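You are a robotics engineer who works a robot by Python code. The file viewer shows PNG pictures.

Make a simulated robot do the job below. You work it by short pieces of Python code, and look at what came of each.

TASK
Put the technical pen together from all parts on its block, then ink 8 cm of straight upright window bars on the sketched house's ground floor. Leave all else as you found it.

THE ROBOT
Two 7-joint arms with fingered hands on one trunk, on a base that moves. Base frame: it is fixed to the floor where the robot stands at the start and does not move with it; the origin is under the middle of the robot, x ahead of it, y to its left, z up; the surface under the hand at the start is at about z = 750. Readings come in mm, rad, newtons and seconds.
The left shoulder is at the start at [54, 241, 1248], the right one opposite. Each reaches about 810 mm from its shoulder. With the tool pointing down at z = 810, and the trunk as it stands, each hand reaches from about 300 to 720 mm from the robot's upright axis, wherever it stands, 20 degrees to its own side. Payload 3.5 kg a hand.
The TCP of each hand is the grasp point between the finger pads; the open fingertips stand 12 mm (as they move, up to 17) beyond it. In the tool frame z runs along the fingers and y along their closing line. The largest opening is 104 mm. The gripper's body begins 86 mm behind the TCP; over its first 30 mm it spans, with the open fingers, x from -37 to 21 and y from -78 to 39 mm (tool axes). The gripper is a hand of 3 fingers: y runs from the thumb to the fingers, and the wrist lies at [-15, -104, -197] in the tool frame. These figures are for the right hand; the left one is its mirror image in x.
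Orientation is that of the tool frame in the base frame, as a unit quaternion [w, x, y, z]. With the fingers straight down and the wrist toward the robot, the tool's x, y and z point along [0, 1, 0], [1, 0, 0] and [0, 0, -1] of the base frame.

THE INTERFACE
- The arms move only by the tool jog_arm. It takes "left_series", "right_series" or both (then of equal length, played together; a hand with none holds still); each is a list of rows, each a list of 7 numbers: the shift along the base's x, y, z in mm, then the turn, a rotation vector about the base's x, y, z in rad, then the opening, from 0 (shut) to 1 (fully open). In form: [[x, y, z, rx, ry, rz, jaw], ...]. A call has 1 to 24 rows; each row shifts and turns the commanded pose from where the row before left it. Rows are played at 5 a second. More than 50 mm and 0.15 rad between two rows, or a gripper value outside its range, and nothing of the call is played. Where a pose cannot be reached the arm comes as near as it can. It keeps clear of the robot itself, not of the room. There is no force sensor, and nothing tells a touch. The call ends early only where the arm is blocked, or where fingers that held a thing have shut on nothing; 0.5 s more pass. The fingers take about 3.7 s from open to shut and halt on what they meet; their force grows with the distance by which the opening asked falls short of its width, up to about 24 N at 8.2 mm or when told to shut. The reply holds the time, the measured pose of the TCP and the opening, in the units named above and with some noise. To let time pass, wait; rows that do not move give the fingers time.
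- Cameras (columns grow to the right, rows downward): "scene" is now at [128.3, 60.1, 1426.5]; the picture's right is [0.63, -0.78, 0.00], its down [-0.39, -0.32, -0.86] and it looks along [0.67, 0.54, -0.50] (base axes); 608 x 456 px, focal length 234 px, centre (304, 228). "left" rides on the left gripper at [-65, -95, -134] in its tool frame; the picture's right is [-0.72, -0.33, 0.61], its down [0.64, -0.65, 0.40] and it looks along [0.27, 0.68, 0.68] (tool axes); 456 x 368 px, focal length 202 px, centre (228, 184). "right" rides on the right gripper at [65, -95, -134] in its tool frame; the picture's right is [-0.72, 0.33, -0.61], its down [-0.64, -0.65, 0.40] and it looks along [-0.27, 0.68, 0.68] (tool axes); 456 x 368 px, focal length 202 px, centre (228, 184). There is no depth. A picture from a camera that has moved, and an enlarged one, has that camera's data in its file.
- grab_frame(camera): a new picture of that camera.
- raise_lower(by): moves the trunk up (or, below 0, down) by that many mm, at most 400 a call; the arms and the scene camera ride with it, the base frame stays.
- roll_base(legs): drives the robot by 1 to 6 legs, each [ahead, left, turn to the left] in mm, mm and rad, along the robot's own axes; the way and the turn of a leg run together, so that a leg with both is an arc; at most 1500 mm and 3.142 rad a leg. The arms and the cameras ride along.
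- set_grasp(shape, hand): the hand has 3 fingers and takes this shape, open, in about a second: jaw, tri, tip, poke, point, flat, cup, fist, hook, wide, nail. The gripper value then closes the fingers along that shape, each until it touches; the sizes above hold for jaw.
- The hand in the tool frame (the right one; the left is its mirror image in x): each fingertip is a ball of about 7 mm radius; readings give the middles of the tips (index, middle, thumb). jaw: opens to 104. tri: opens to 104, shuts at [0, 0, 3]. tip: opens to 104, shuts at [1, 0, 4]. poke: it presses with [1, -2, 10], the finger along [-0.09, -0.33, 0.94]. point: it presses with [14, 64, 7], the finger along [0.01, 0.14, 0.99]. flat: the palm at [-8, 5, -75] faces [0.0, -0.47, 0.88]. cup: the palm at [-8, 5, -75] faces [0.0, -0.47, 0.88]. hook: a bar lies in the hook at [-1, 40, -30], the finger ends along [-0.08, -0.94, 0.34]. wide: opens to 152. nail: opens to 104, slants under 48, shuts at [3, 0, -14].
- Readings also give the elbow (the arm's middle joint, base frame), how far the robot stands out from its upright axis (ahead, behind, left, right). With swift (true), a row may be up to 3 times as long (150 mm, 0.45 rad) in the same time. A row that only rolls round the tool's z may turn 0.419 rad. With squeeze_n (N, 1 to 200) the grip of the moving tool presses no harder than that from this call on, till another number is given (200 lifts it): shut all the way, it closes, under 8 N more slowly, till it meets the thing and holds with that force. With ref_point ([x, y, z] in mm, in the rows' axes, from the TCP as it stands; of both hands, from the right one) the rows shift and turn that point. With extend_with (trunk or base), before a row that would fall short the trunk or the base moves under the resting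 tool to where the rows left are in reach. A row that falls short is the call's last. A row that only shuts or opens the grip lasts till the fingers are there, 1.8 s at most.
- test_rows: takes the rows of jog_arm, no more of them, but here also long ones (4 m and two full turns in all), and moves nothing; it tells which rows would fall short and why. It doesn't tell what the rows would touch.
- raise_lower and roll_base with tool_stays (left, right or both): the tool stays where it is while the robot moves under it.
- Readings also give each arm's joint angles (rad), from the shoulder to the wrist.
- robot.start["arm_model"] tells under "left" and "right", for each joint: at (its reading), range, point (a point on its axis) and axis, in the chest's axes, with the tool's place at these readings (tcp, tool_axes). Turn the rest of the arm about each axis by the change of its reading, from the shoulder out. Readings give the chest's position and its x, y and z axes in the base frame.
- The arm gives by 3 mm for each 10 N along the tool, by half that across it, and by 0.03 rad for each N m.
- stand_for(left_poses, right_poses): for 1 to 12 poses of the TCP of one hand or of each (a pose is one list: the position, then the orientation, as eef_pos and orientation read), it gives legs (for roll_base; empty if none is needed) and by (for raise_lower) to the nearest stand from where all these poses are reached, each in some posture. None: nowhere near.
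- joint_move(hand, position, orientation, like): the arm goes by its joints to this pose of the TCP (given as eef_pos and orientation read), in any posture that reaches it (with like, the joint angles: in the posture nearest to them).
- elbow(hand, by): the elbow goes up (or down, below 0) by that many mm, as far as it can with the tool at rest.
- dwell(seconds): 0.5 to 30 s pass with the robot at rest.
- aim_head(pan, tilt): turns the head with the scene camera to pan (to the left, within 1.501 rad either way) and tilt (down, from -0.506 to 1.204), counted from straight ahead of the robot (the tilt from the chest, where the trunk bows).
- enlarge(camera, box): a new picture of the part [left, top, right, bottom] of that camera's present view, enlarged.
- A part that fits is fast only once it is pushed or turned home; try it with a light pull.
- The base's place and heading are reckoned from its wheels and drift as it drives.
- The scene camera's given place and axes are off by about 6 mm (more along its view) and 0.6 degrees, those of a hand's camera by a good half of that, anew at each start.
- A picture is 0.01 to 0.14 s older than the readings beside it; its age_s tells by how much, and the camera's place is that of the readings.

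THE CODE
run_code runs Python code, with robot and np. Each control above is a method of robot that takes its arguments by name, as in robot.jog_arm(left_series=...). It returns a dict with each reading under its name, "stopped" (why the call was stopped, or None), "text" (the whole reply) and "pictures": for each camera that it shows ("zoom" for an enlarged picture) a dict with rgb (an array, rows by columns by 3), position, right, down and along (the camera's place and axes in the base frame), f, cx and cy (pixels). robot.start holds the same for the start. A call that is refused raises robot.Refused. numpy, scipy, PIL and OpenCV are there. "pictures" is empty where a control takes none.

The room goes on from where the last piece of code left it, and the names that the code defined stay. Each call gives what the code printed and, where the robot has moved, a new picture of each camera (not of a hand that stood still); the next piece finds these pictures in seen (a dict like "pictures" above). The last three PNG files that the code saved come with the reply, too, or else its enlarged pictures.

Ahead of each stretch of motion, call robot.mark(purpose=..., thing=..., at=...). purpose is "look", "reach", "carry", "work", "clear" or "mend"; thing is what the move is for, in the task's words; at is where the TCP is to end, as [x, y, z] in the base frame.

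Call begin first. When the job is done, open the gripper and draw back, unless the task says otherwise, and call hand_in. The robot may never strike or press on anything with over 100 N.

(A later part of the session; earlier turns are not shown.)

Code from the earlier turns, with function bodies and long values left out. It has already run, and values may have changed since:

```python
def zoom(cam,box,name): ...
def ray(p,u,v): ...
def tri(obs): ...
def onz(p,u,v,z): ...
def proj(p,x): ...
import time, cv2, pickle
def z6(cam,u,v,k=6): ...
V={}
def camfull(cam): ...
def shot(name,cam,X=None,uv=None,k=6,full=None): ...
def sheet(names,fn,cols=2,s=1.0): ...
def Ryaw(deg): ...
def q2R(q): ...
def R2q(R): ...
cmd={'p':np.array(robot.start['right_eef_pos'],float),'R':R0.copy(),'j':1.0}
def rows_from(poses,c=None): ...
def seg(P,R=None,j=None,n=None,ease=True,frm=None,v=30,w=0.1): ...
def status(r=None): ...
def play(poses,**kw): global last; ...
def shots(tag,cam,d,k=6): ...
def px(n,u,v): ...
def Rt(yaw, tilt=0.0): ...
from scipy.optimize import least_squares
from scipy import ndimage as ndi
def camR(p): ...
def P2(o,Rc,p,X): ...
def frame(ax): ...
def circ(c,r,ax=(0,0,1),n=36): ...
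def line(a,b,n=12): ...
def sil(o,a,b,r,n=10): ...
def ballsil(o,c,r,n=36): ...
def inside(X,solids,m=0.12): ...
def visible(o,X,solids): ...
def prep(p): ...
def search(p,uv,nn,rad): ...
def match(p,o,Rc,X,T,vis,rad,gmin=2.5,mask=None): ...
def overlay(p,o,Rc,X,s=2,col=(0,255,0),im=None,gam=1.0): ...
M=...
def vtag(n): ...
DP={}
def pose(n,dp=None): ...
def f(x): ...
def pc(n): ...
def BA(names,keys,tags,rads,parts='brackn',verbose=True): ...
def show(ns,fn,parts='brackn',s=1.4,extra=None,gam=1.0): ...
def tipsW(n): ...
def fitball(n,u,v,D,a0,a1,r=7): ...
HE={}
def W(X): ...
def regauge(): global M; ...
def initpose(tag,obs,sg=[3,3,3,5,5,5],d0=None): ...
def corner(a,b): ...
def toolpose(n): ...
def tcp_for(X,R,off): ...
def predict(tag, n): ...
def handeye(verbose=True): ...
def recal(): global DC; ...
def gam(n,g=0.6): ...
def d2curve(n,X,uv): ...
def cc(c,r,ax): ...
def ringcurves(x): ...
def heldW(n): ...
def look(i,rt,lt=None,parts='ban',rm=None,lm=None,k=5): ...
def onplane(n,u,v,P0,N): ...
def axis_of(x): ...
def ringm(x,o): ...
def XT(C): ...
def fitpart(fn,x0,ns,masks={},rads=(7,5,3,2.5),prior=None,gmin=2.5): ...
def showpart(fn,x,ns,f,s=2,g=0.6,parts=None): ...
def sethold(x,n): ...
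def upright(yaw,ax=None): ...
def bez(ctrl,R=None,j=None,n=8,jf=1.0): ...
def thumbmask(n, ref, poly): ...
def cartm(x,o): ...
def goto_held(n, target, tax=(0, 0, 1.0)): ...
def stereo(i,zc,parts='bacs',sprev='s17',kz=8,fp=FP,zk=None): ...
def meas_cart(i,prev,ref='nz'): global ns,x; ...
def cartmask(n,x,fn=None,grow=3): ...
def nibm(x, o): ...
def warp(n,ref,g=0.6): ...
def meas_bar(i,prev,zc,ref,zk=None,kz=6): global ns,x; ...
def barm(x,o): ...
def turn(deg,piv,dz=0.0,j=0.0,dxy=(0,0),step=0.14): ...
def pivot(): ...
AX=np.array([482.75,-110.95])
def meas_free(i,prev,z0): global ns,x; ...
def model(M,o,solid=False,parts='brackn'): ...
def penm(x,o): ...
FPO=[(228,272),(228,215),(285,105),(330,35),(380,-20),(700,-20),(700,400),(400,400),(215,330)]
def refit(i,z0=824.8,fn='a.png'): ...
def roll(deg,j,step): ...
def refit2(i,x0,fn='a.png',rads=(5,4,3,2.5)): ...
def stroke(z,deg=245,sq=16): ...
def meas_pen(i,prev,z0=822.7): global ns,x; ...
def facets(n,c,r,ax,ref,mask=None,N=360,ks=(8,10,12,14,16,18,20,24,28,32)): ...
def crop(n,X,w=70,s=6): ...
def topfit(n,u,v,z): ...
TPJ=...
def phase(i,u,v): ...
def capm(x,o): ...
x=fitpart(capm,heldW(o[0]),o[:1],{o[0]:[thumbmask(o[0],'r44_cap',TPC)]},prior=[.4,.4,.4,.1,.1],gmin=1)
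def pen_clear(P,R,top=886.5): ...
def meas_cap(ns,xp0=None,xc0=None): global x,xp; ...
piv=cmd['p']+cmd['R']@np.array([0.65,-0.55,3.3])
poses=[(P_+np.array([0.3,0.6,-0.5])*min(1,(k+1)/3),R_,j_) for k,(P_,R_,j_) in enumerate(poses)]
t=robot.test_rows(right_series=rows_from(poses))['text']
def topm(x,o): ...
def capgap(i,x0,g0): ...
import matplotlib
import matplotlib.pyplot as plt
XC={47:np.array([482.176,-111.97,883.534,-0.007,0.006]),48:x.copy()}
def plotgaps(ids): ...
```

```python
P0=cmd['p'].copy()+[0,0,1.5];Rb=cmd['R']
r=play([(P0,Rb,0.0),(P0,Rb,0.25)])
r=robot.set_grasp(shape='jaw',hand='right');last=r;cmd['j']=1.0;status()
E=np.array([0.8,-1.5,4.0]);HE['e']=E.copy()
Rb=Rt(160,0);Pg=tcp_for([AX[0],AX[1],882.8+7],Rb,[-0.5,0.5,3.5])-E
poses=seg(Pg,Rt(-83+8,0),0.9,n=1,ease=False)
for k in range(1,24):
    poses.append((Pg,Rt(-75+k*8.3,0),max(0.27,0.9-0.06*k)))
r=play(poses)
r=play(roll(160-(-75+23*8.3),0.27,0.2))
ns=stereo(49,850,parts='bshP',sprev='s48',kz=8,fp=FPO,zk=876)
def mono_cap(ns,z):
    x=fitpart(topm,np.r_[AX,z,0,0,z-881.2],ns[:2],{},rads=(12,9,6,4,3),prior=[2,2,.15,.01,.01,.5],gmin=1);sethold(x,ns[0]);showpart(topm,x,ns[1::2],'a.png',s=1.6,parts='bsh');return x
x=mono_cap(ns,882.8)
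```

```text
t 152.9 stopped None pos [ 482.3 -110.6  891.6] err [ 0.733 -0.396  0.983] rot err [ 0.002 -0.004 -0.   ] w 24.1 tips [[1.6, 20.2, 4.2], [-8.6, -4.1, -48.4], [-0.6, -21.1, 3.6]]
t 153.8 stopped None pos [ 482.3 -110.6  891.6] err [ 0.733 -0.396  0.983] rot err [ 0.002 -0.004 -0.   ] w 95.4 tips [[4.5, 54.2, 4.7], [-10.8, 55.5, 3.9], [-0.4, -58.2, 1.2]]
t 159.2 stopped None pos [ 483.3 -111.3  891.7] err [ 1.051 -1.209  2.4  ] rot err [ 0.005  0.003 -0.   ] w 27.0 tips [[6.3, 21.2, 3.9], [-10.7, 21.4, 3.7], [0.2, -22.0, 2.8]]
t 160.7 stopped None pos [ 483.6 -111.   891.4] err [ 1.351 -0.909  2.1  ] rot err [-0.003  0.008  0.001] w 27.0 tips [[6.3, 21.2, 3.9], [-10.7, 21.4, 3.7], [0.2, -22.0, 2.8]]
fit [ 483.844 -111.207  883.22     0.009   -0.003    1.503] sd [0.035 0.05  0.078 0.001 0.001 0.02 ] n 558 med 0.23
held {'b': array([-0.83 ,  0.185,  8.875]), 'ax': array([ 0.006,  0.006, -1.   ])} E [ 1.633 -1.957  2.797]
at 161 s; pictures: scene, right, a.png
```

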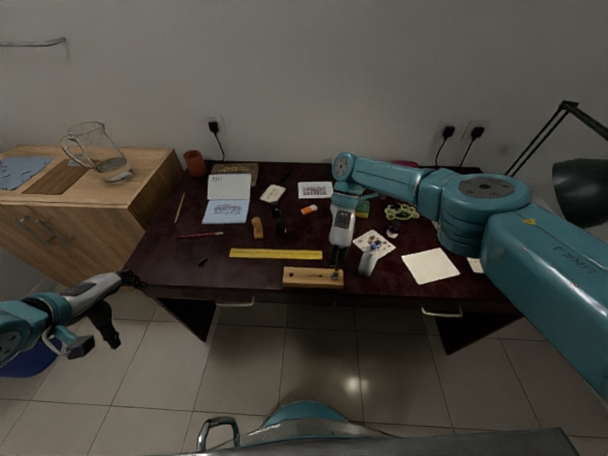

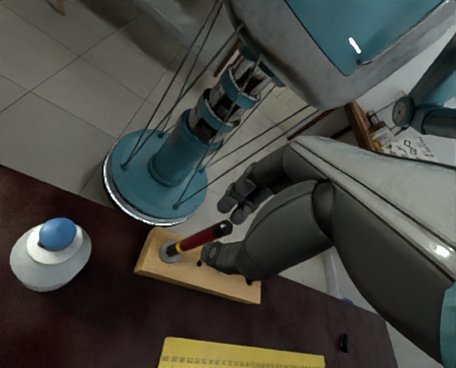

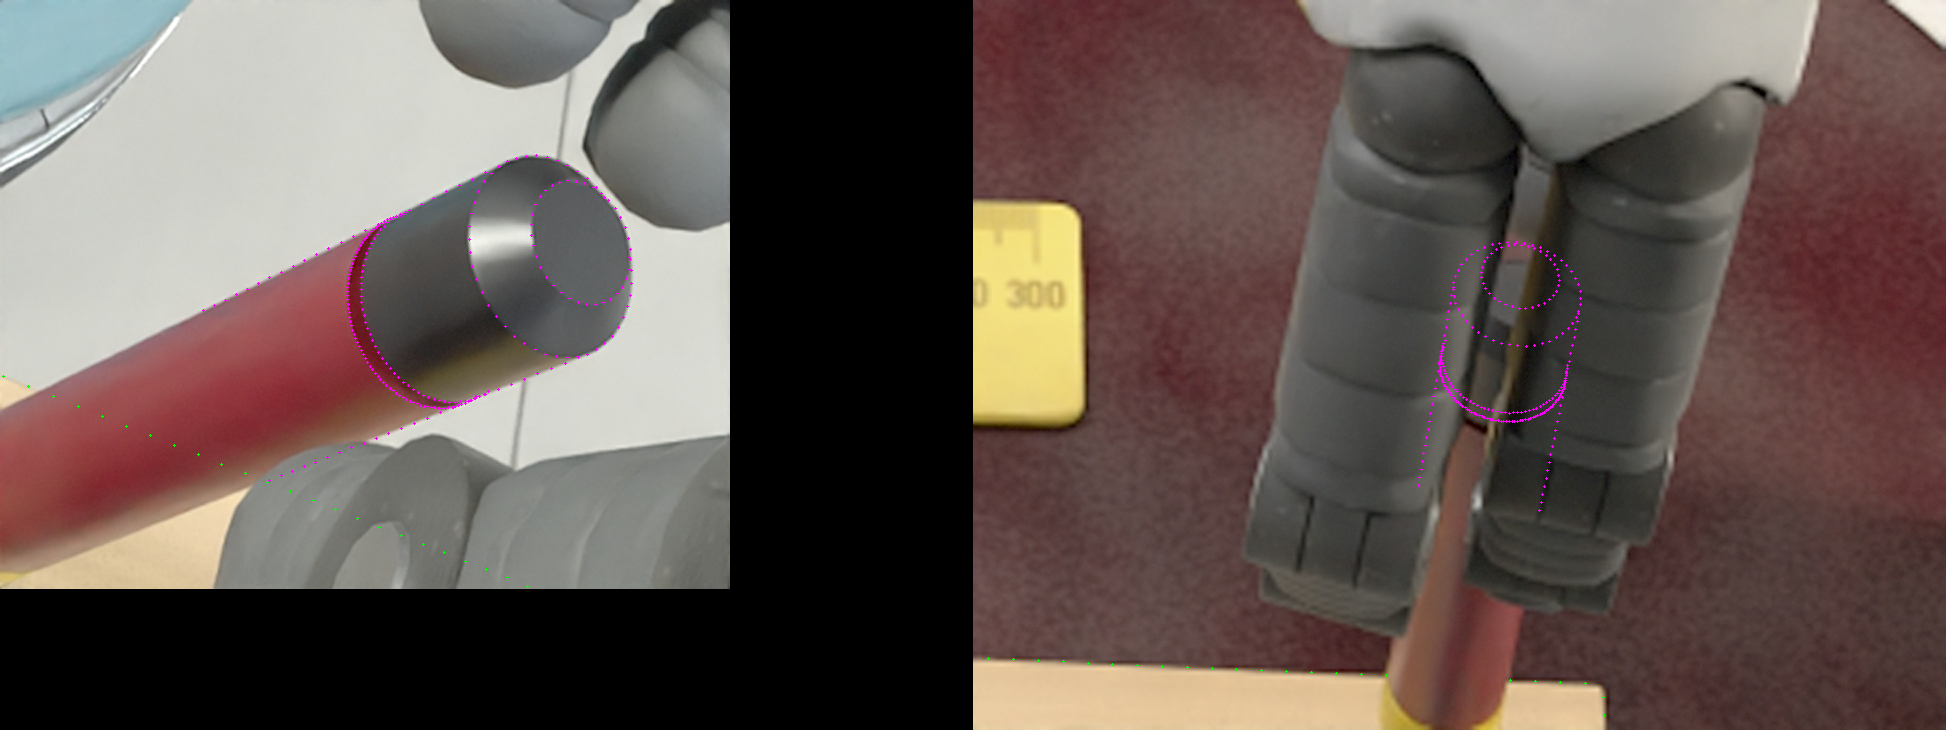

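```python
Rb=cmd['R'];P1=cmd['p']+Rb@np.array([-0.4,-0.4,-1.3])
r=play([(P1,Rb,0.21),(P1,Rb,0.0)],squeeze_n=14)
def centred(yaw,z,off=(-1.9,0.9),Exy=(1.3,-1.5)):
    R=Rt(yaw,0);return np.r_[AX-np.array(Exy)-(R@np.r_[off,0])[:2],z],R
z0=cmd['p'][2]
r=play([centred(160-8*k,z0-0.15*k)+(0.0,) for k in range(1,6)])
if not r['stopped']:
    r=play([centred(120-8.42*k,z0-0.75-0.03*k)+(0.0,) for k in range(1,25)])
HE['e']=np.array([1.2,-1.2,3.2])
ns=stereo(50,850,parts='bshP',sprev='s48',kz=8,fp=FPO,zk=876)
def top_fit(ns,x0):
    mk={n:[thumbmask(n,'r40z_k',TPJ)] for n in ns[:2]}
    x=fitpart(topm,np.array(x0,float),ns,mk,rads=(14,10,7,5,3),prior=[2,2,1,.02,.02,.5],gmin=1);sethold(x,ns[0]);showpart(topm,x,ns[1::2],'a.png',s=1.6,parts='bsh');return x
x=top_fit(ns,np.r_[AX,882.1,0,0,0.85]);XC[50]=x[:5].copy();plotgaps([48,50])
```

```text
t 162.8 stopped None pos [ 483.1 -110.5  891.6] err [ 0.338 -0.648  1.   ] rot err [-0.003  0.005 -0.001] w 4.6 tips [[5.9, 10.0, 4.7], [-10.4, 8.4, 3.9], [-0.6, -10.5, 3.2]]
t 164.3 stopped None pos [ 480.1 -110.9  891.6] err [-0.155  0.279  1.75 ] rot err [ 0.001  0.004 -0.004] w 4.7 tips [[5.9, 10.0, 4.7], [-10.4, 8.4, 3.9], [-0.6, -10.5, 3.2]]
t 169.6 stopped None pos [ 483.9 -108.7  892.5] err [ 0.692 -0.403  3.37 ] rot err [ 0.003 -0.008 -0.008] w 4.0 tips [[5.9, 9.0, 4.1], [-10.4, 8.4, 3.9], [-0.5, -10.6, 3.3]]
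fit [ 482.376 -111.35   881.832   -0.009   -0.006    1.292] sd [0.007 0.011 0.017 0.001 0.001 0.03 ] n 661 med 0.61
held {'b': array([-2.031,  1.676, 10.568]), 'ax': array([-0.003,  0.003, -1.   ])} E [ 0.888 -1.147  3.285]
at 170 s; pictures: scene, right, a.png, b.png
```

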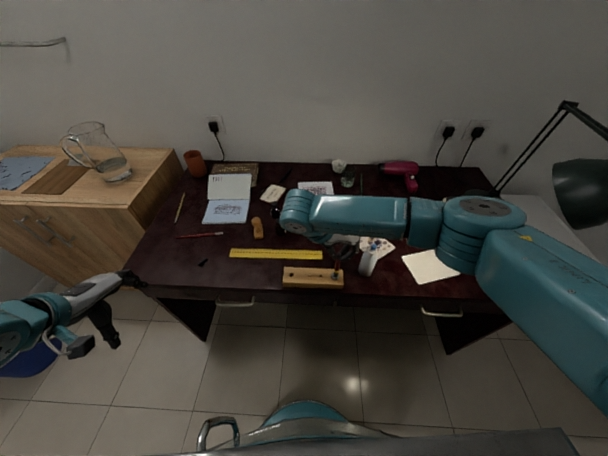

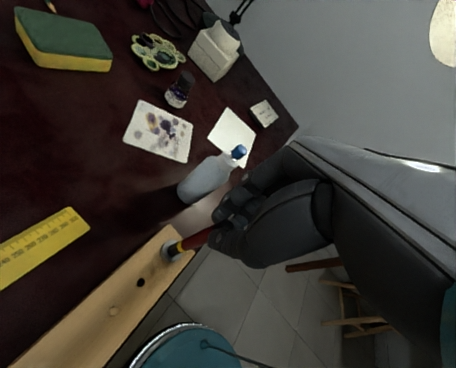

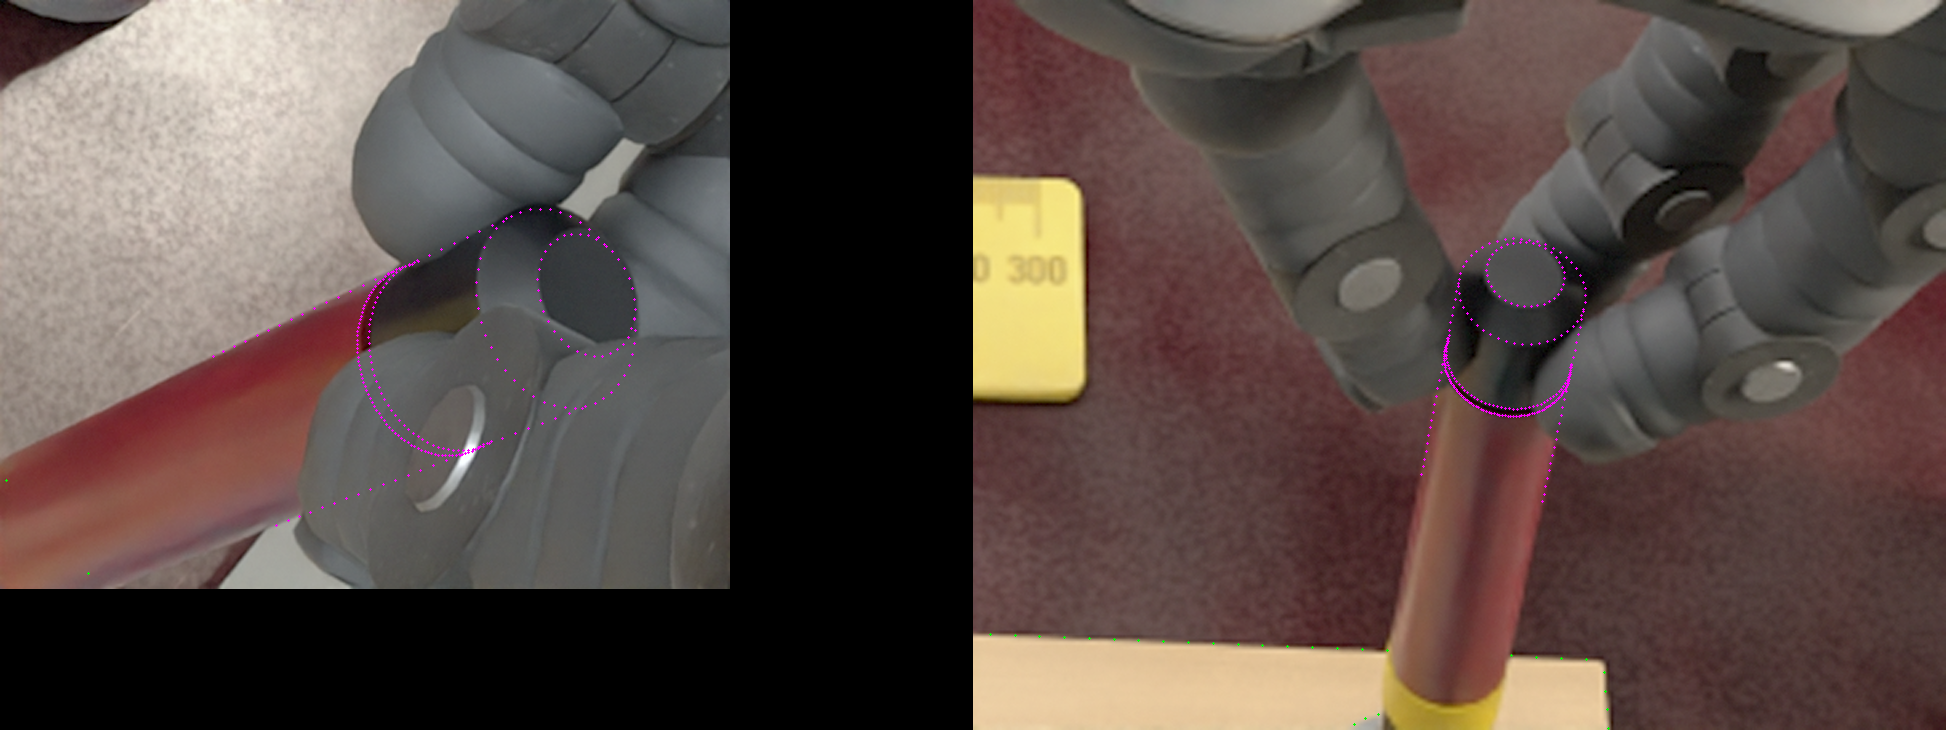

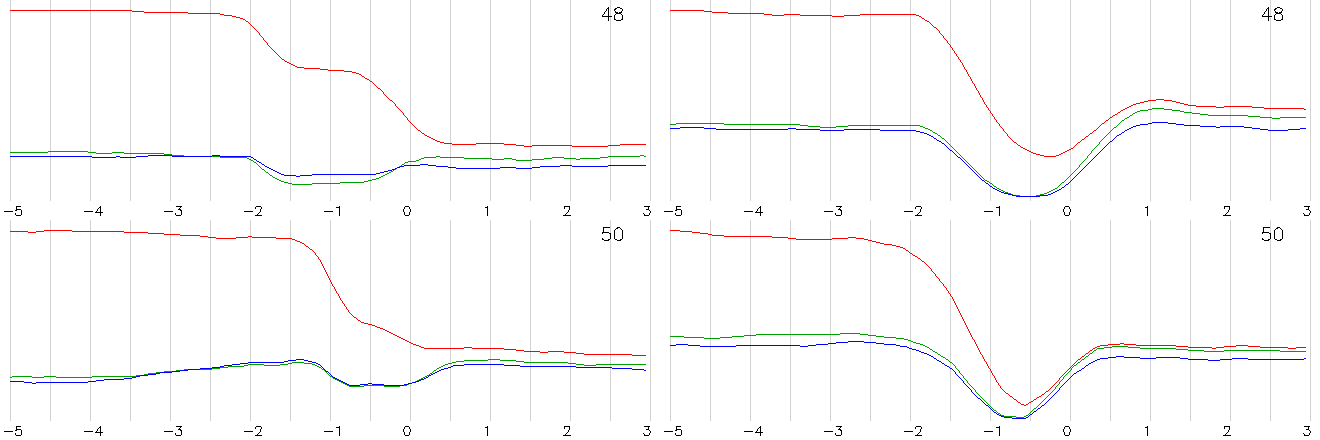

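```python
def capstroke(z,y0=160,y1=-82):
    Rb=cmd['R'];P0=cmd['p'].copy();Pc=np.r_[AX-[1.3,-1.5],z]
    cur=np.degrees(np.arctan2(Rb[1,1],Rb[0,1]))
    op=[(P0,Rb,0.27),(Pc,Rb,0.27)]
    sv=dict(cmd);cmd['p']=Pc;back=roll(y0-cur,0.27,0.27);cmd.update(sv)
    P1,R1=centred(y0,z,off=(-0.5,0.5),Exy=(1.2,-1.7))
    r=play(op+back+[(P1,R1,0.21),(P1,R1,0.0)],squeeze_n=14)
    tips=np.array(r['right_fingertips'])
    if r['stopped'] or tips[2,1]>-8.3 or tips[2,1]<-13: return False
    n=int(np.ceil((y0-y1)/8.4));poses=[centred(y0+(y1-y0)*k/n,z-min(0.75,0.15*k)-0.02*k)+(0.0,) for k in range(1,n+1)]
    if n>24:
        if play(poses[:n-24])['stopped']: return False
    return not play(poses[-24:])['stopped']
ok=capstroke(z0-0.5)
ns=stereo(51,850,parts='bshP',sprev='s50',kz=8,fp=FPO,zk=876)
x=top_fit(ns,np.r_[482.4,-111.3,881.5,0,0,0.7]);XC[51]=x[:5].copy();plotgaps([50,51])
```

```text
t 177.6 stopped None pos [ 481.4 -110.9  894.3] err [-0.449 -1.009  4.2  ] rot err [-0.004  0.002  0.001] w 4.0 tips [[5.9, 9.1, 4.2], [-10.4, 6.3, 2.9], [-0.6, -13.1, 3.1]]
fit [ 483.379 -110.815  881.953   -0.044    0.012   -0.16 ] sd [0.015 0.011 0.02  0.001 0.001 0.037] n 628 med 1.04
held {'b': array([-0.794,  0.102, 12.063]), 'ax': array([ 0.012,  0.054, -0.998])} E [ 1.492 -1.638  3.922]
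at 178 s; pictures: scene, right, a.png, b.png
```

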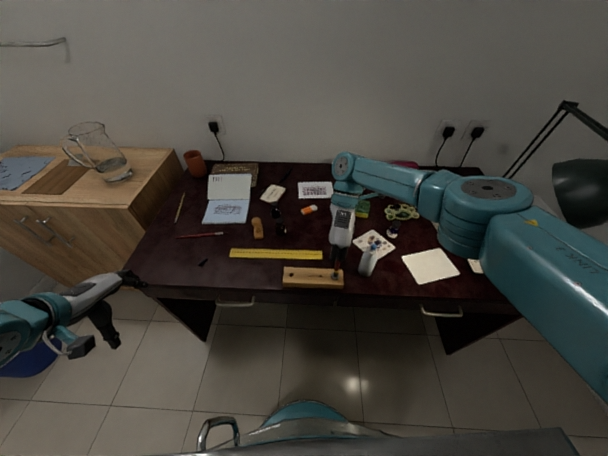

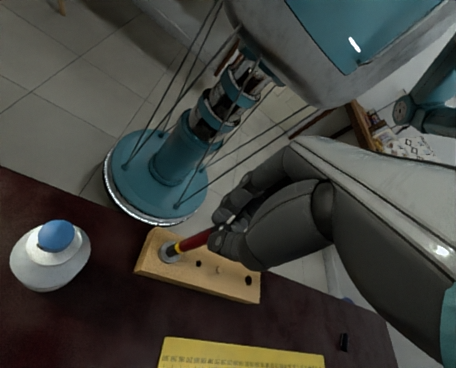

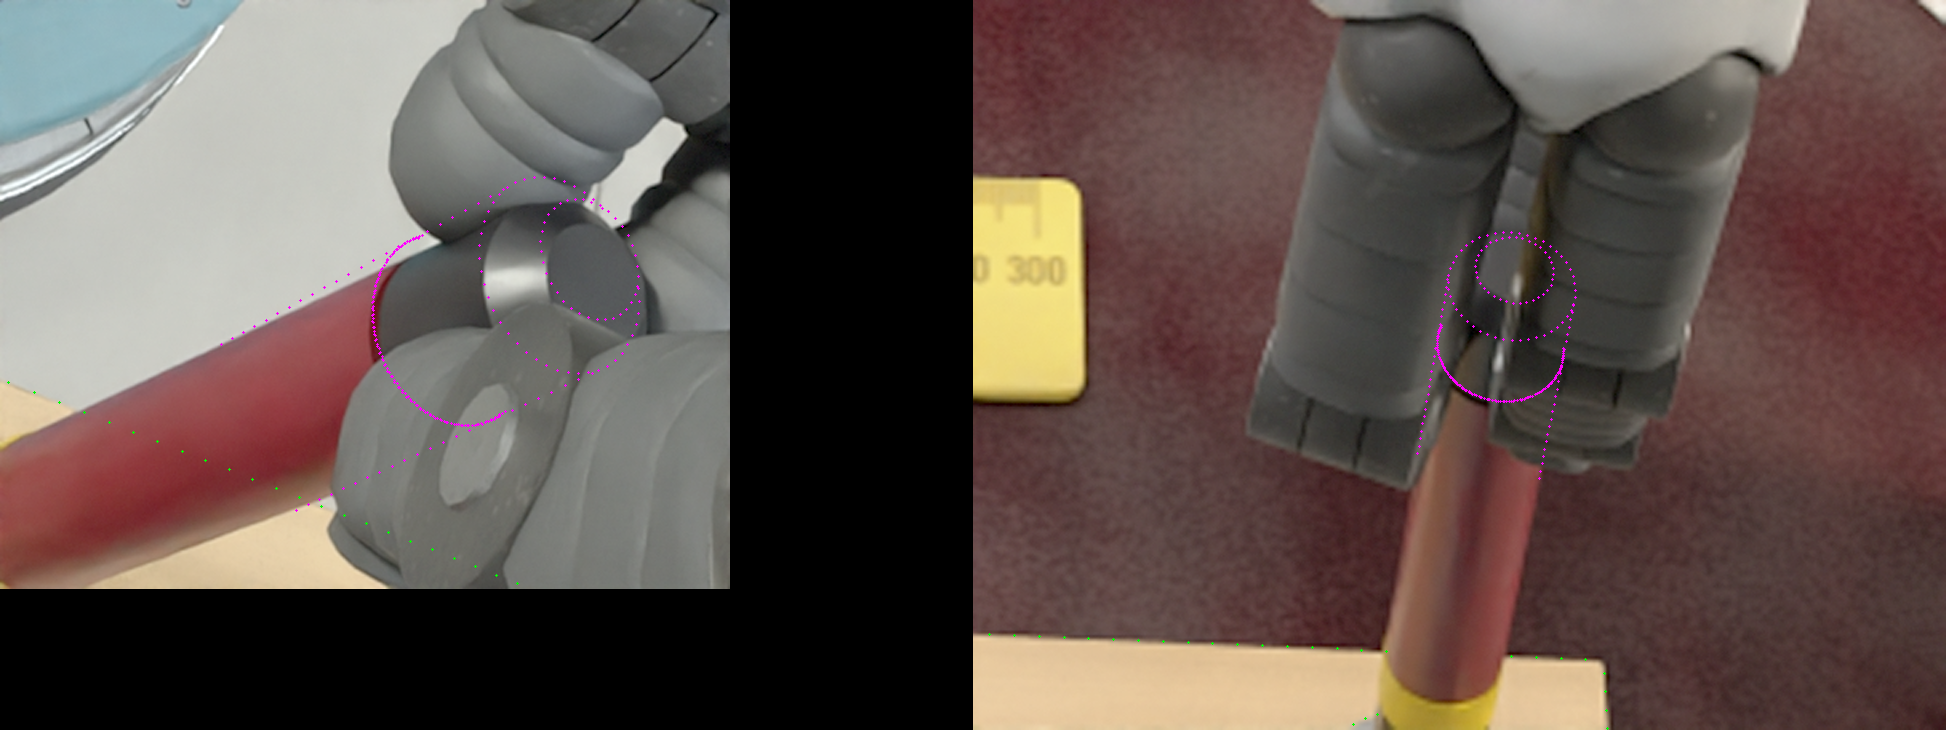

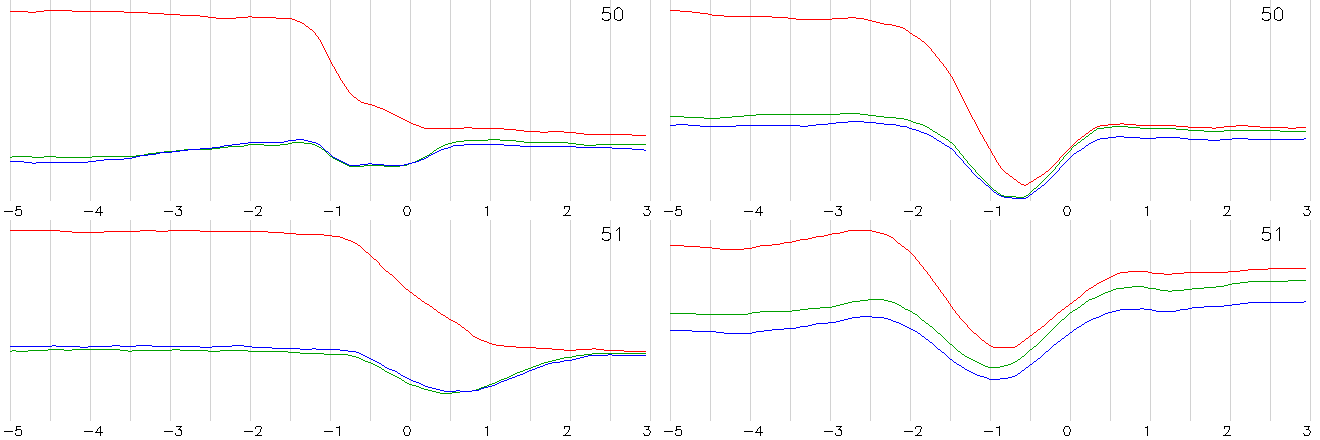

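```python
def capturn(z,y0,y1,off=(-1.8,0.6)):
    n=int(np.ceil((y0-y1)/8.4));poses=[centred(y0+(y1-y0)*k/n,z-min(0.75,0.15*k)-0.02*k,off=off,Exy=(1.0,-1.5))+(0.0,) for k in range(1,n+1)]
    if n>24:
        if play(poses[:n-24])['stopped']: return False
    return not play(poses[-24:])['stopped']
def capregrip(z,y0=160):
    Rb=cmd['R'];P0=cmd['p'].copy();Pc=np.r_[AX-[1.3,-1.5],z]
    cur=np.degrees(np.arctan2(Rb[1,1],Rb[0,1]))
    op=[(P0,Rb,0.27),(Pc,Rb,0.27)]
    sv=dict(cmd);cmd['p']=Pc;back=roll(y0-cur,0.27,0.27);cmd.update(sv)
    P1,R1=centred(y0,z,off=(-0.5,0.5),Exy=(1.2,-1.7))
    r=play(op+back+[(P1,R1,0.21),(P1,R1,0.0)],squeeze_n=14)
    tips=np.array(r['right_fingertips']);return not r['stopped'] and 17<tips[:2,1].mean()-tips[2,1]<24
capturn(cmd['p'][2],160,-82)
ns=stereo(52,850,parts='bshP',sprev='s50',kz=8,fp=FPO,zk=876)
x=top_fit(ns,np.r_[482.6,-111.0,881.5,0,0,0.7]);XC[52]=x[:5].copy();plotgaps([50,52])
```

```text
t 179.0 stopped None pos [ 481.5 -109.7  893.6] err [1.051 1.131 4.35 ] rot err [-0.004  0.001 -0.003] w 2.8 tips [[5.9, 9.1, 4.2], [-10.4, 6.2, 4.3], [-0.2, -11.4, 3.3]]
t 184.2 stopped None pos [ 484.1 -110.3  893.2] err [ 0.651 -1.695  4.43 ] rot err [ 0.    -0.004 -0.004] w 2.6 tips [[5.7, 6.9, 4.2], [-12.0, 5.1, 3.8], [-0.2, -11.4, 3.3]]
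fit [ 482.159 -111.231  880.544   -0.011   -0.002    0.636] sd [0.009 0.013 0.024 0.001 0.001 0.039] n 642 med 0.83
held {'b': array([-2.112, -0.042, 12.991]), 'ax': array([-0.009, -0.001, -1.   ])} E [ 0.781 -2.402  4.77 ]
at 184 s; pictures: scene, right, a.png, b.png
```

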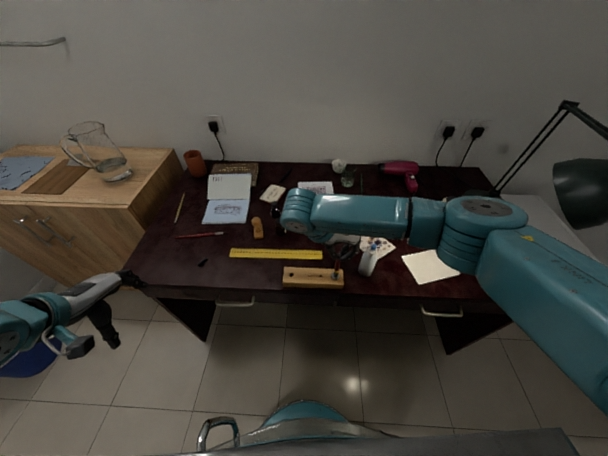

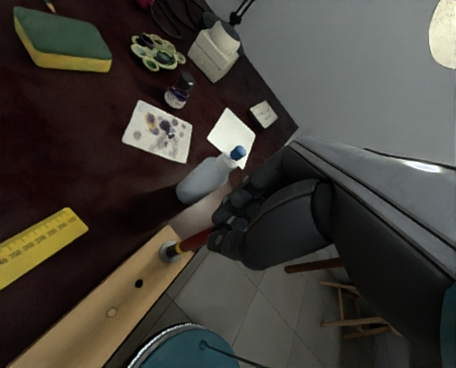

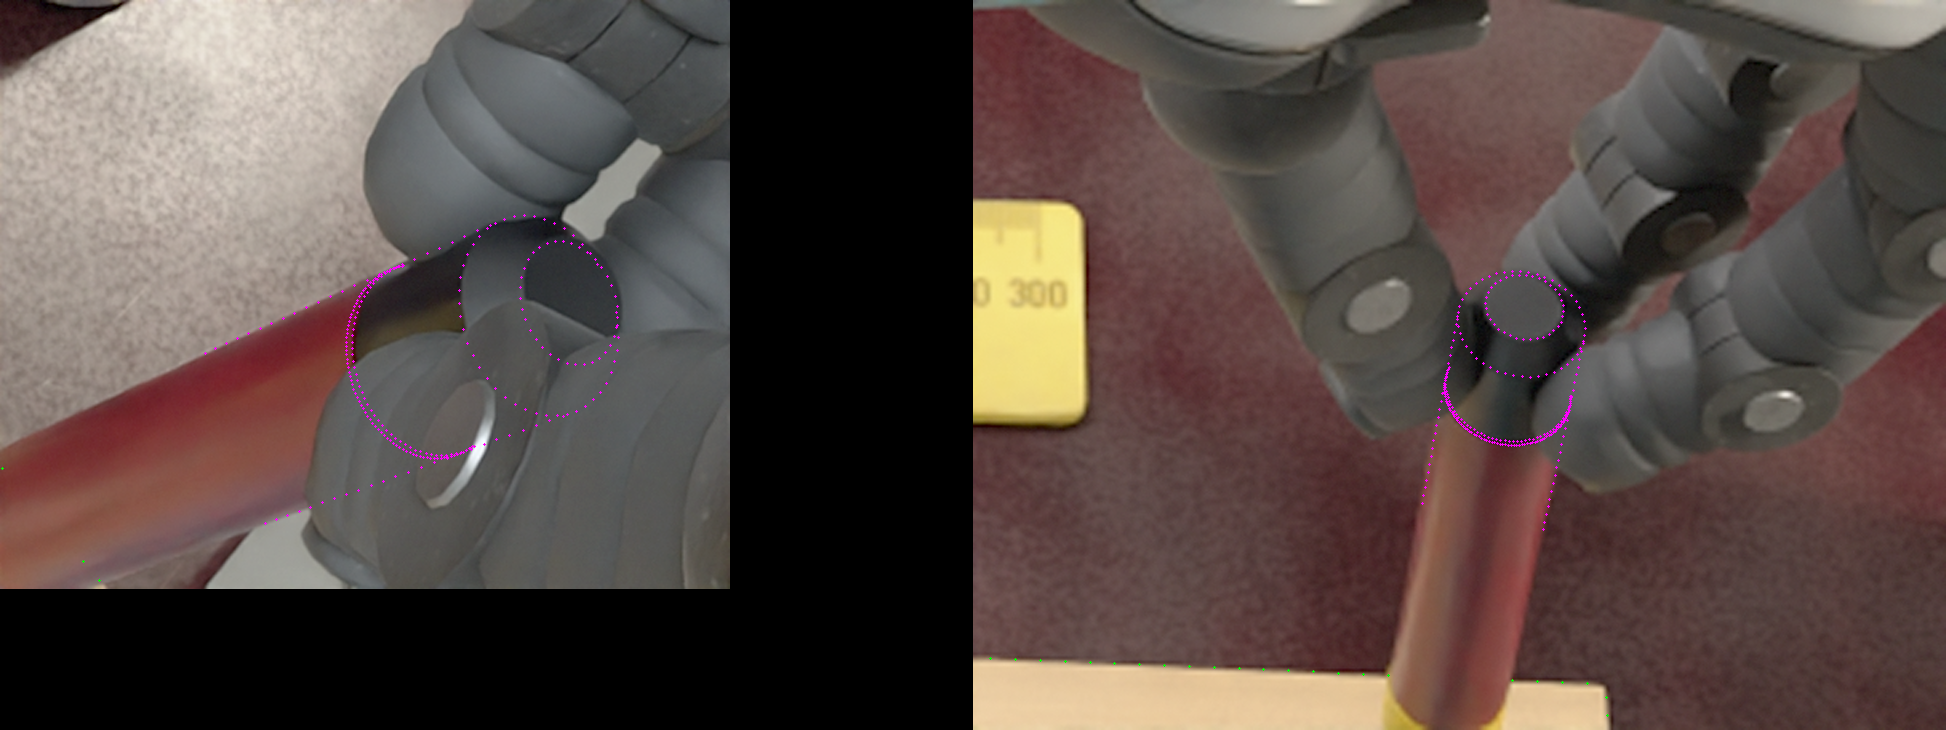

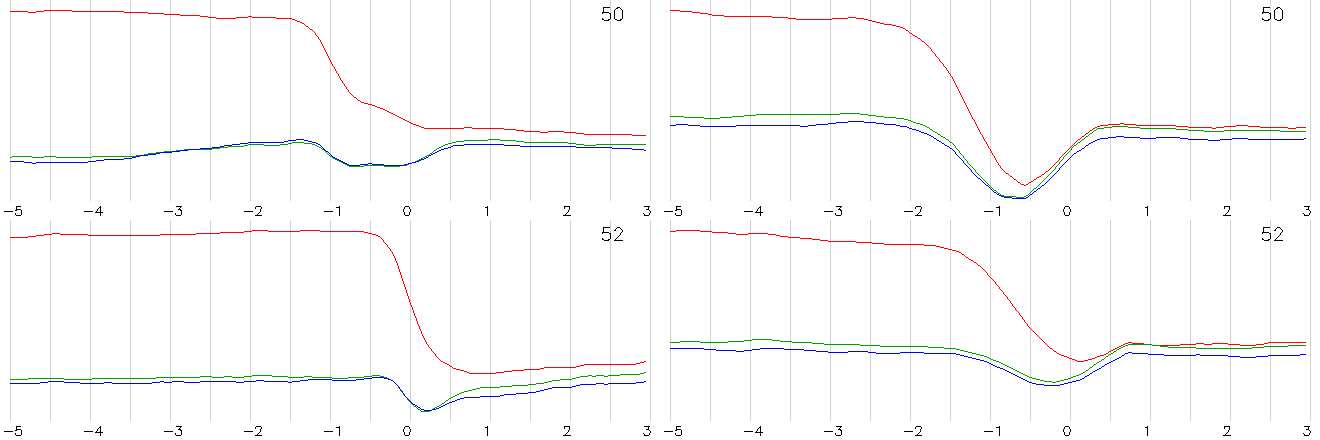

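```python
z1=887.0
if capregrip(z1): capturn(z1,160,-82)
ns=stereo(53,850,parts='bshP',sprev='s52',kz=8,fp=FPO,zk=876)
x=top_fit(ns,np.r_[482.4,-111.0,881.0,0,0,0.1]);XC[53]=x[:5].copy();plotgaps([52,53])
sheet([warp('r52z_k','r53z_k'),gam('r53z_k'),gam('s52_nib'),gam('s53_nib')],'c.png',s=1.4)
```

```text
t 192.6 stopped None pos [ 482.  -109.9  891.6] err [ 0.151 -0.009  4.6  ] rot err [-0.     0.007 -0.002] w 3.1 tips [[6.3, 8.0, 4.6], [-11.3, 7.1, 4.2], [0.1, -10.3, 3.4]]
t 194.1 stopped None pos [ 480.9 -110.7  890.8] err [0.451 0.131 4.65 ] rot err [-0.008 -0.    -0.001] w 3.1 tips [[6.3, 8.0, 4.6], [-12.4, 7.3, 2.0], [-0.1, -9.7, 2.4]]
t 199.9 stopped None pos [ 484.3 -109.2  888.6] err [ 0.851 -0.595  2.93 ] rot err [ 0.    -0.002  0.003] w 3.7 tips [[6.1, 3.9, 2.5], [-12.1, 9.5, 5.3], [-1.1, -9.2, 2.2]]
fit [ 473.538 -110.237  893.853   -0.024    0.009   -0.044] sd [0.616 0.186 0.955 0.004 0.002 0.048] n 453 med 0.96
held {'b': array([-23.15 ,  -1.834,  -5.778]), 'ax': array([-0.134, -0.005, -0.991])} E [12.483 -0.18  -0.127]
at 200 s; pictures: scene, right, a.png, b.png, c.png
```

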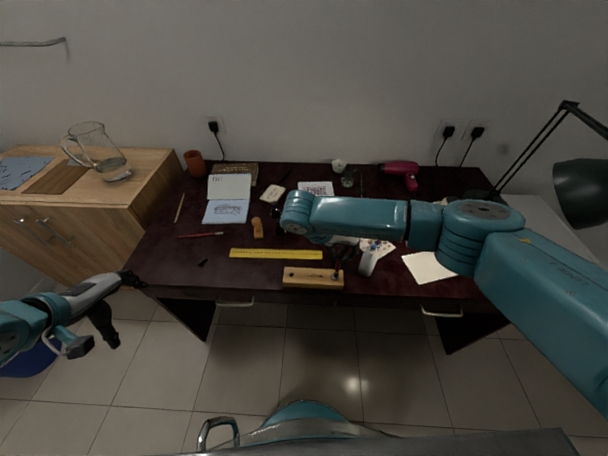

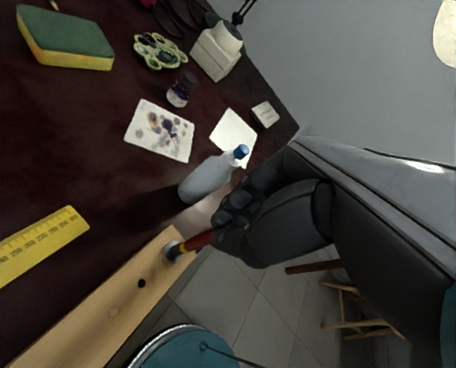

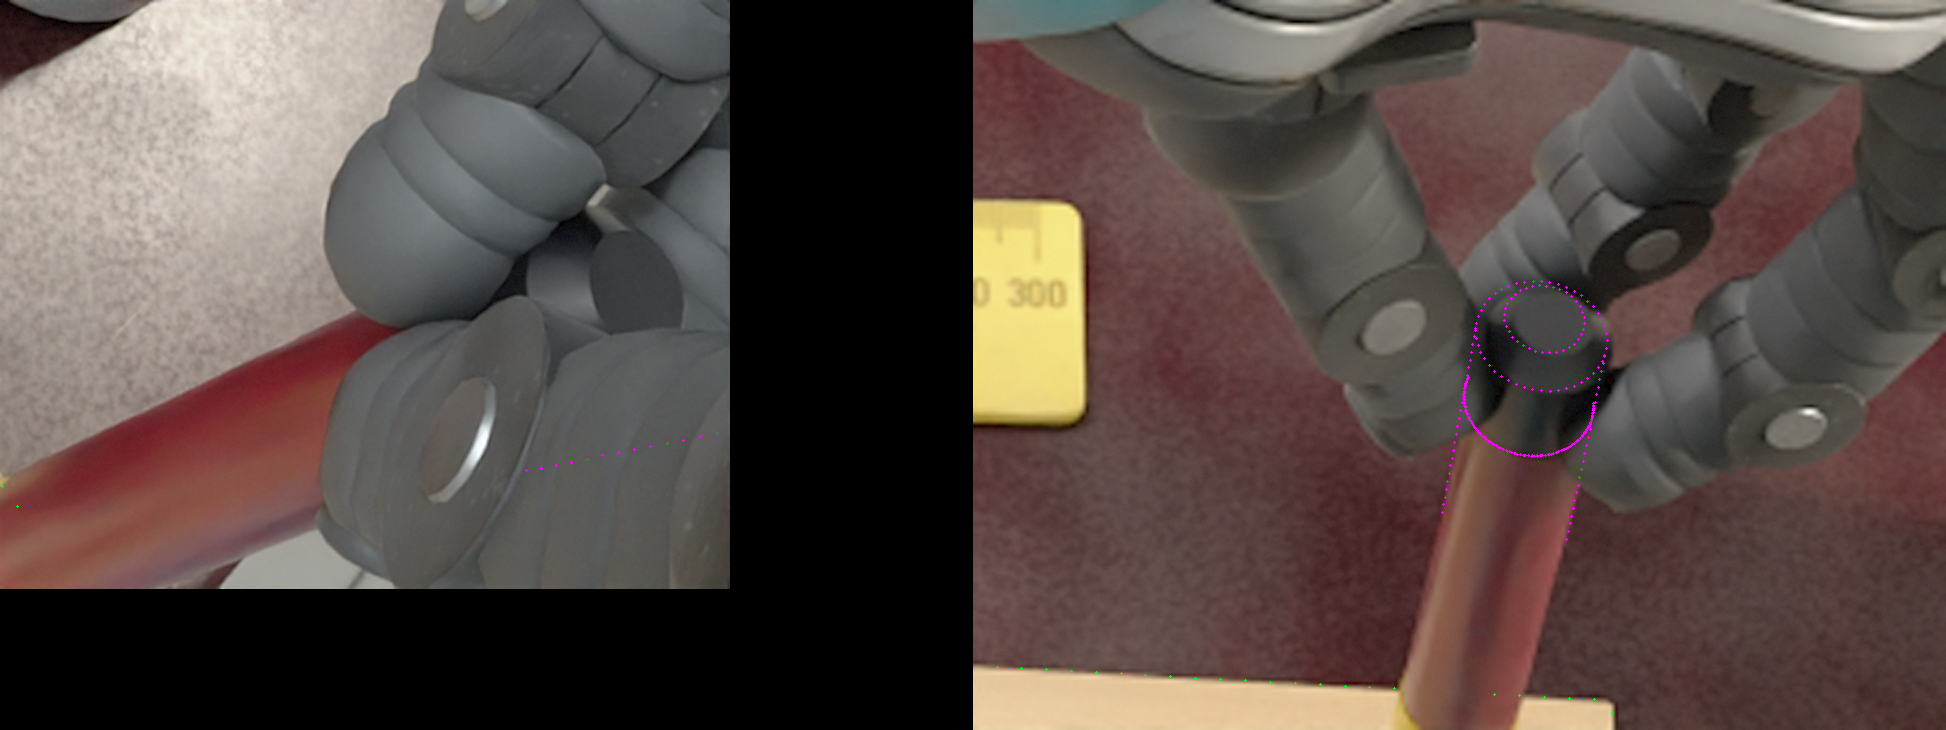

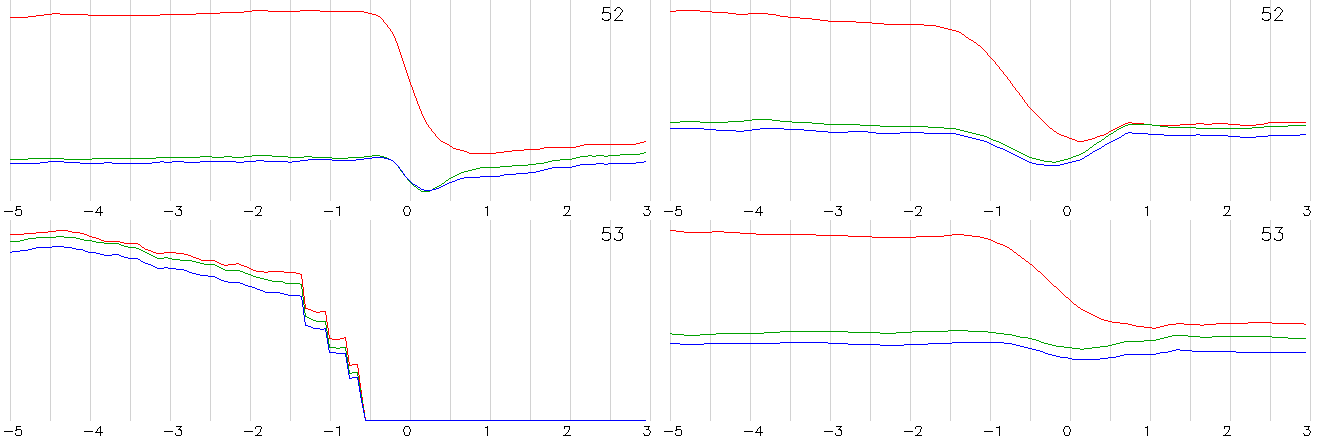

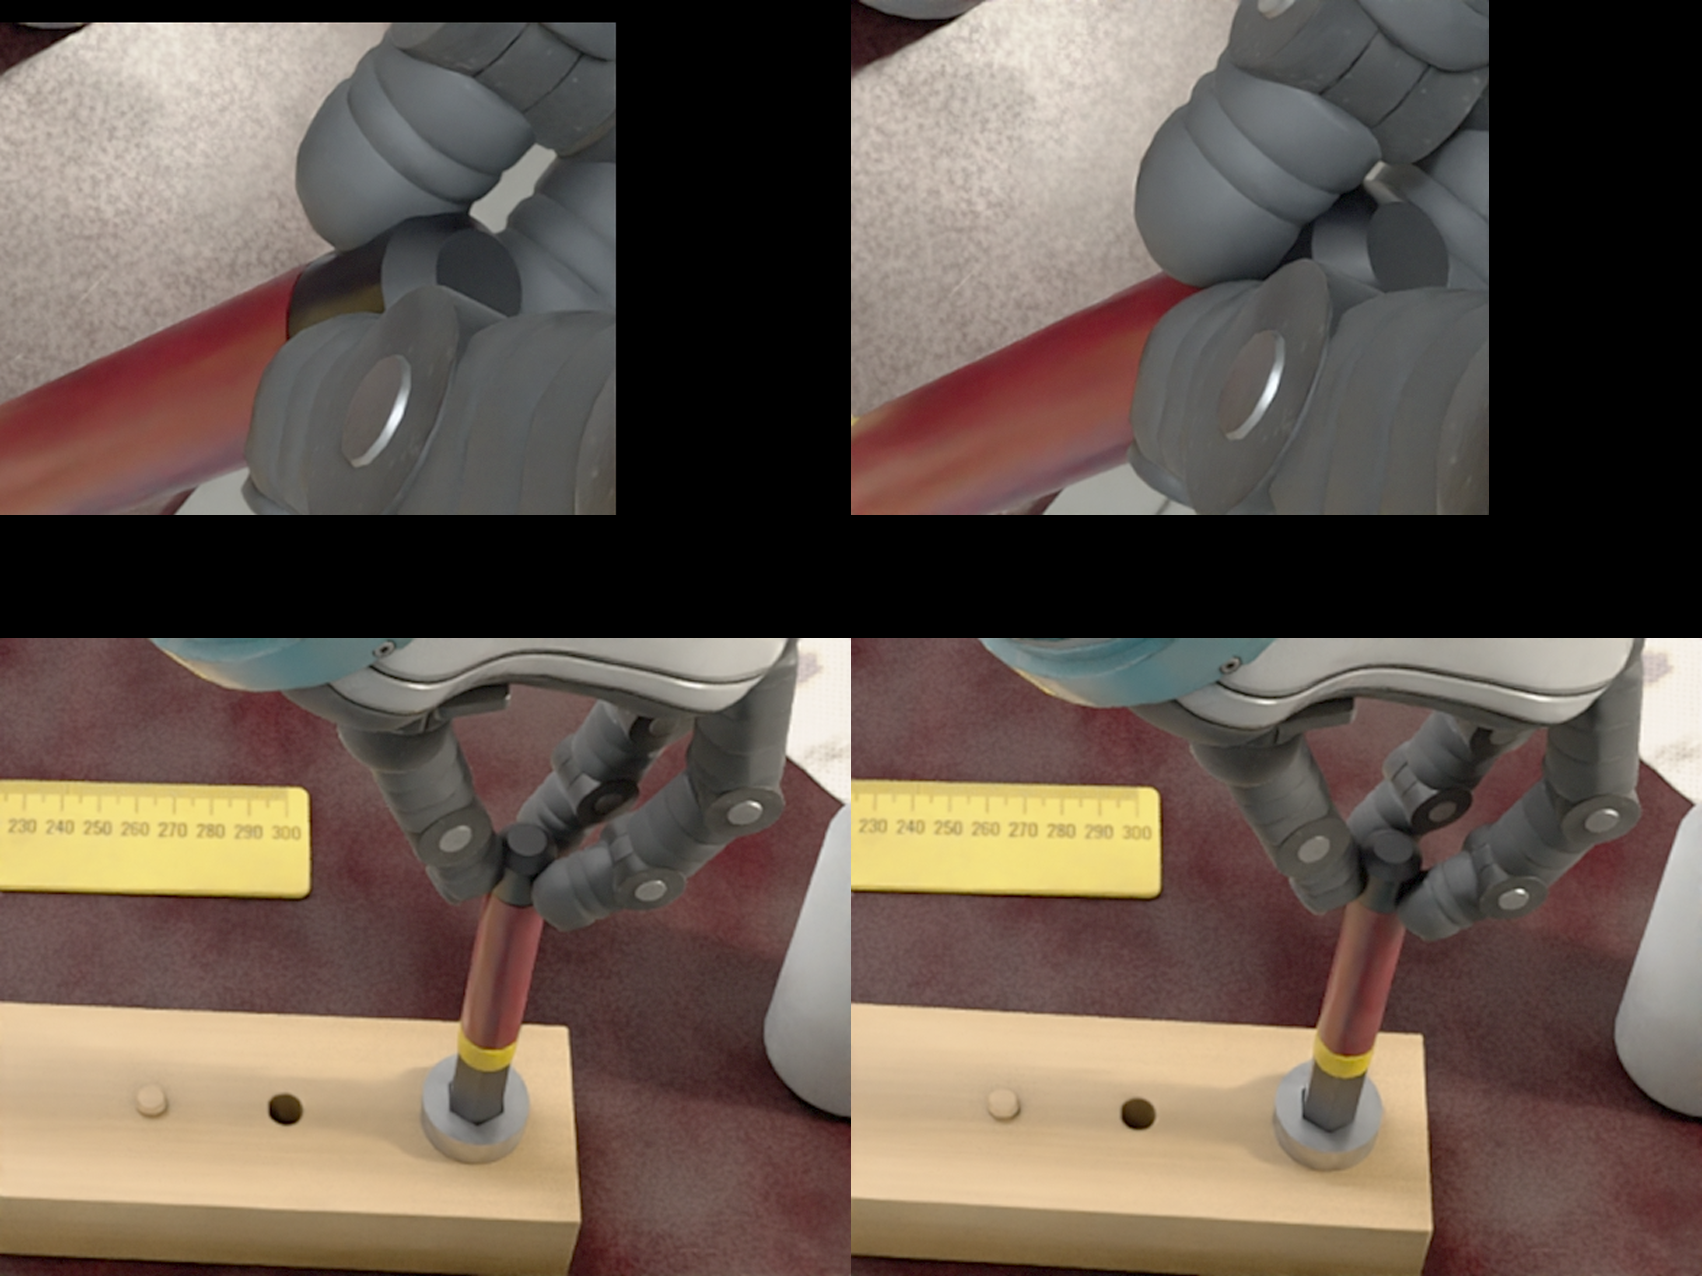

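```python
def moved(M,d):
    m=dict(M);c=np.array([M['bx'],M['by']]);Q=np.array([[np.cos(d[2]),-np.sin(d[2])],[np.sin(d[2]),np.cos(d[2])]])
    for a,b in (('bx','by'),('ahx','ahy'),('khx','khy'),('wx','wy'),('nx','ny'),('sx','sy'),('gx','gy')): m[a],m[b]=c+d[:2]+Q@(np.array([M[a],M[b]])-c)
    m['ba']+=d[2];m['ha']+=d[2];return m
def fitblock(ns,d0,rads=(12,8,5,3)):
    d=np.array(d0,float)
    for rad in rads:
        Mt={}
        for n in ns:
            o,Rc=pose(n);X,T,S=model(moved(M,d),o,True,'bshP');Mt[n]=match(V[n],o,Rc,X,T,visible(o,X,S),rad)
        f=lambda y:np.concatenate([((P2(*pose(n),V[n],model(moved(M,y),pose(n)[0],False,'bshP')[0][Mt[n][0]])-Mt[n][1])*Mt[n][2]).sum(1) for n in ns])
        s=least_squares(f,d,loss='soft_l1',f_scale=0.6,x_scale=[1,1,0.01]);d=s.x
    print('block moved',d,np.median(np.abs(s.fun)));return d
DP['s53']=DP['s52'].copy()
print('before:');fitblock(['s52_nib','s52_mid'],[0,0,0],rads=(4,3))
d=fitblock(['s53_nib','s53_mid'],[-1.2,-0.5,-0.014]);M_old=dict(M);M.update(moved(M,d))
AX=AX+[M['sx']-M_old['sx'],M['sy']-M_old['sy']];print(AX)
predict('r53','r53_nib');o=[n for n in ('r53_nib','r53_end','r53_bar') if n in V]
BA(o,[],['r53'],[12,9,6,4,2.5],parts='bshP')
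x=top_fit(ns,np.r_[480.5,-112.7,881.2,0,-0.015,0.05]);XC[53]=x[:5].copy()
print([ (k,DP[k].round(2)) for k in ('s17','s30','s41','s46','s50','s52')])
```

```text
before:
block moved [-0.    -0.001 -0.   ] 0.2477085468459597
block moved [-0.987 -0.244 -0.015] 0.24972623055708598
[ 480.799 -111.093]
12 238 0.25140663088209936
9 235 0.25078615601196447
6 235 0.24745207342170988
4 235 0.2506629864887598
2.5 235 0.2517543224300719
fit [ 480.141 -113.586  880.487   -0.018   -0.023    0.297] sd [0.009 0.011 0.021 0.001 0.001 0.035] n 610 med 0.71
held {'b': array([-5.226,  2.935,  9.014]), 'ax': array([-0.022,  0.02 , -1.   ])} E [ 1.455 -1.32   3.822]
[('s17', array([-0.18, -0.51,  6.29,  4.84,  1.06,  6.07])), ('s30', array([-0.66, -0.17,  5.87,  4.07,  0.22,  6.17])), ('s41', array([-0.53,  0.69,  5.72,  3.23,  0.22,  5.48])), ('s46', array([-1.88, -1.24,  4.88,  5.46, -1.91,  6.74])), ('s50', array([-1.42, -0.78,  4.98,  5.06, -1.32,  6.36])), ('s52', array([-1.39, -0.47,  4.84,  4.69, -1.44,  6.26]))]
at 200 s; pictures: a.png
```

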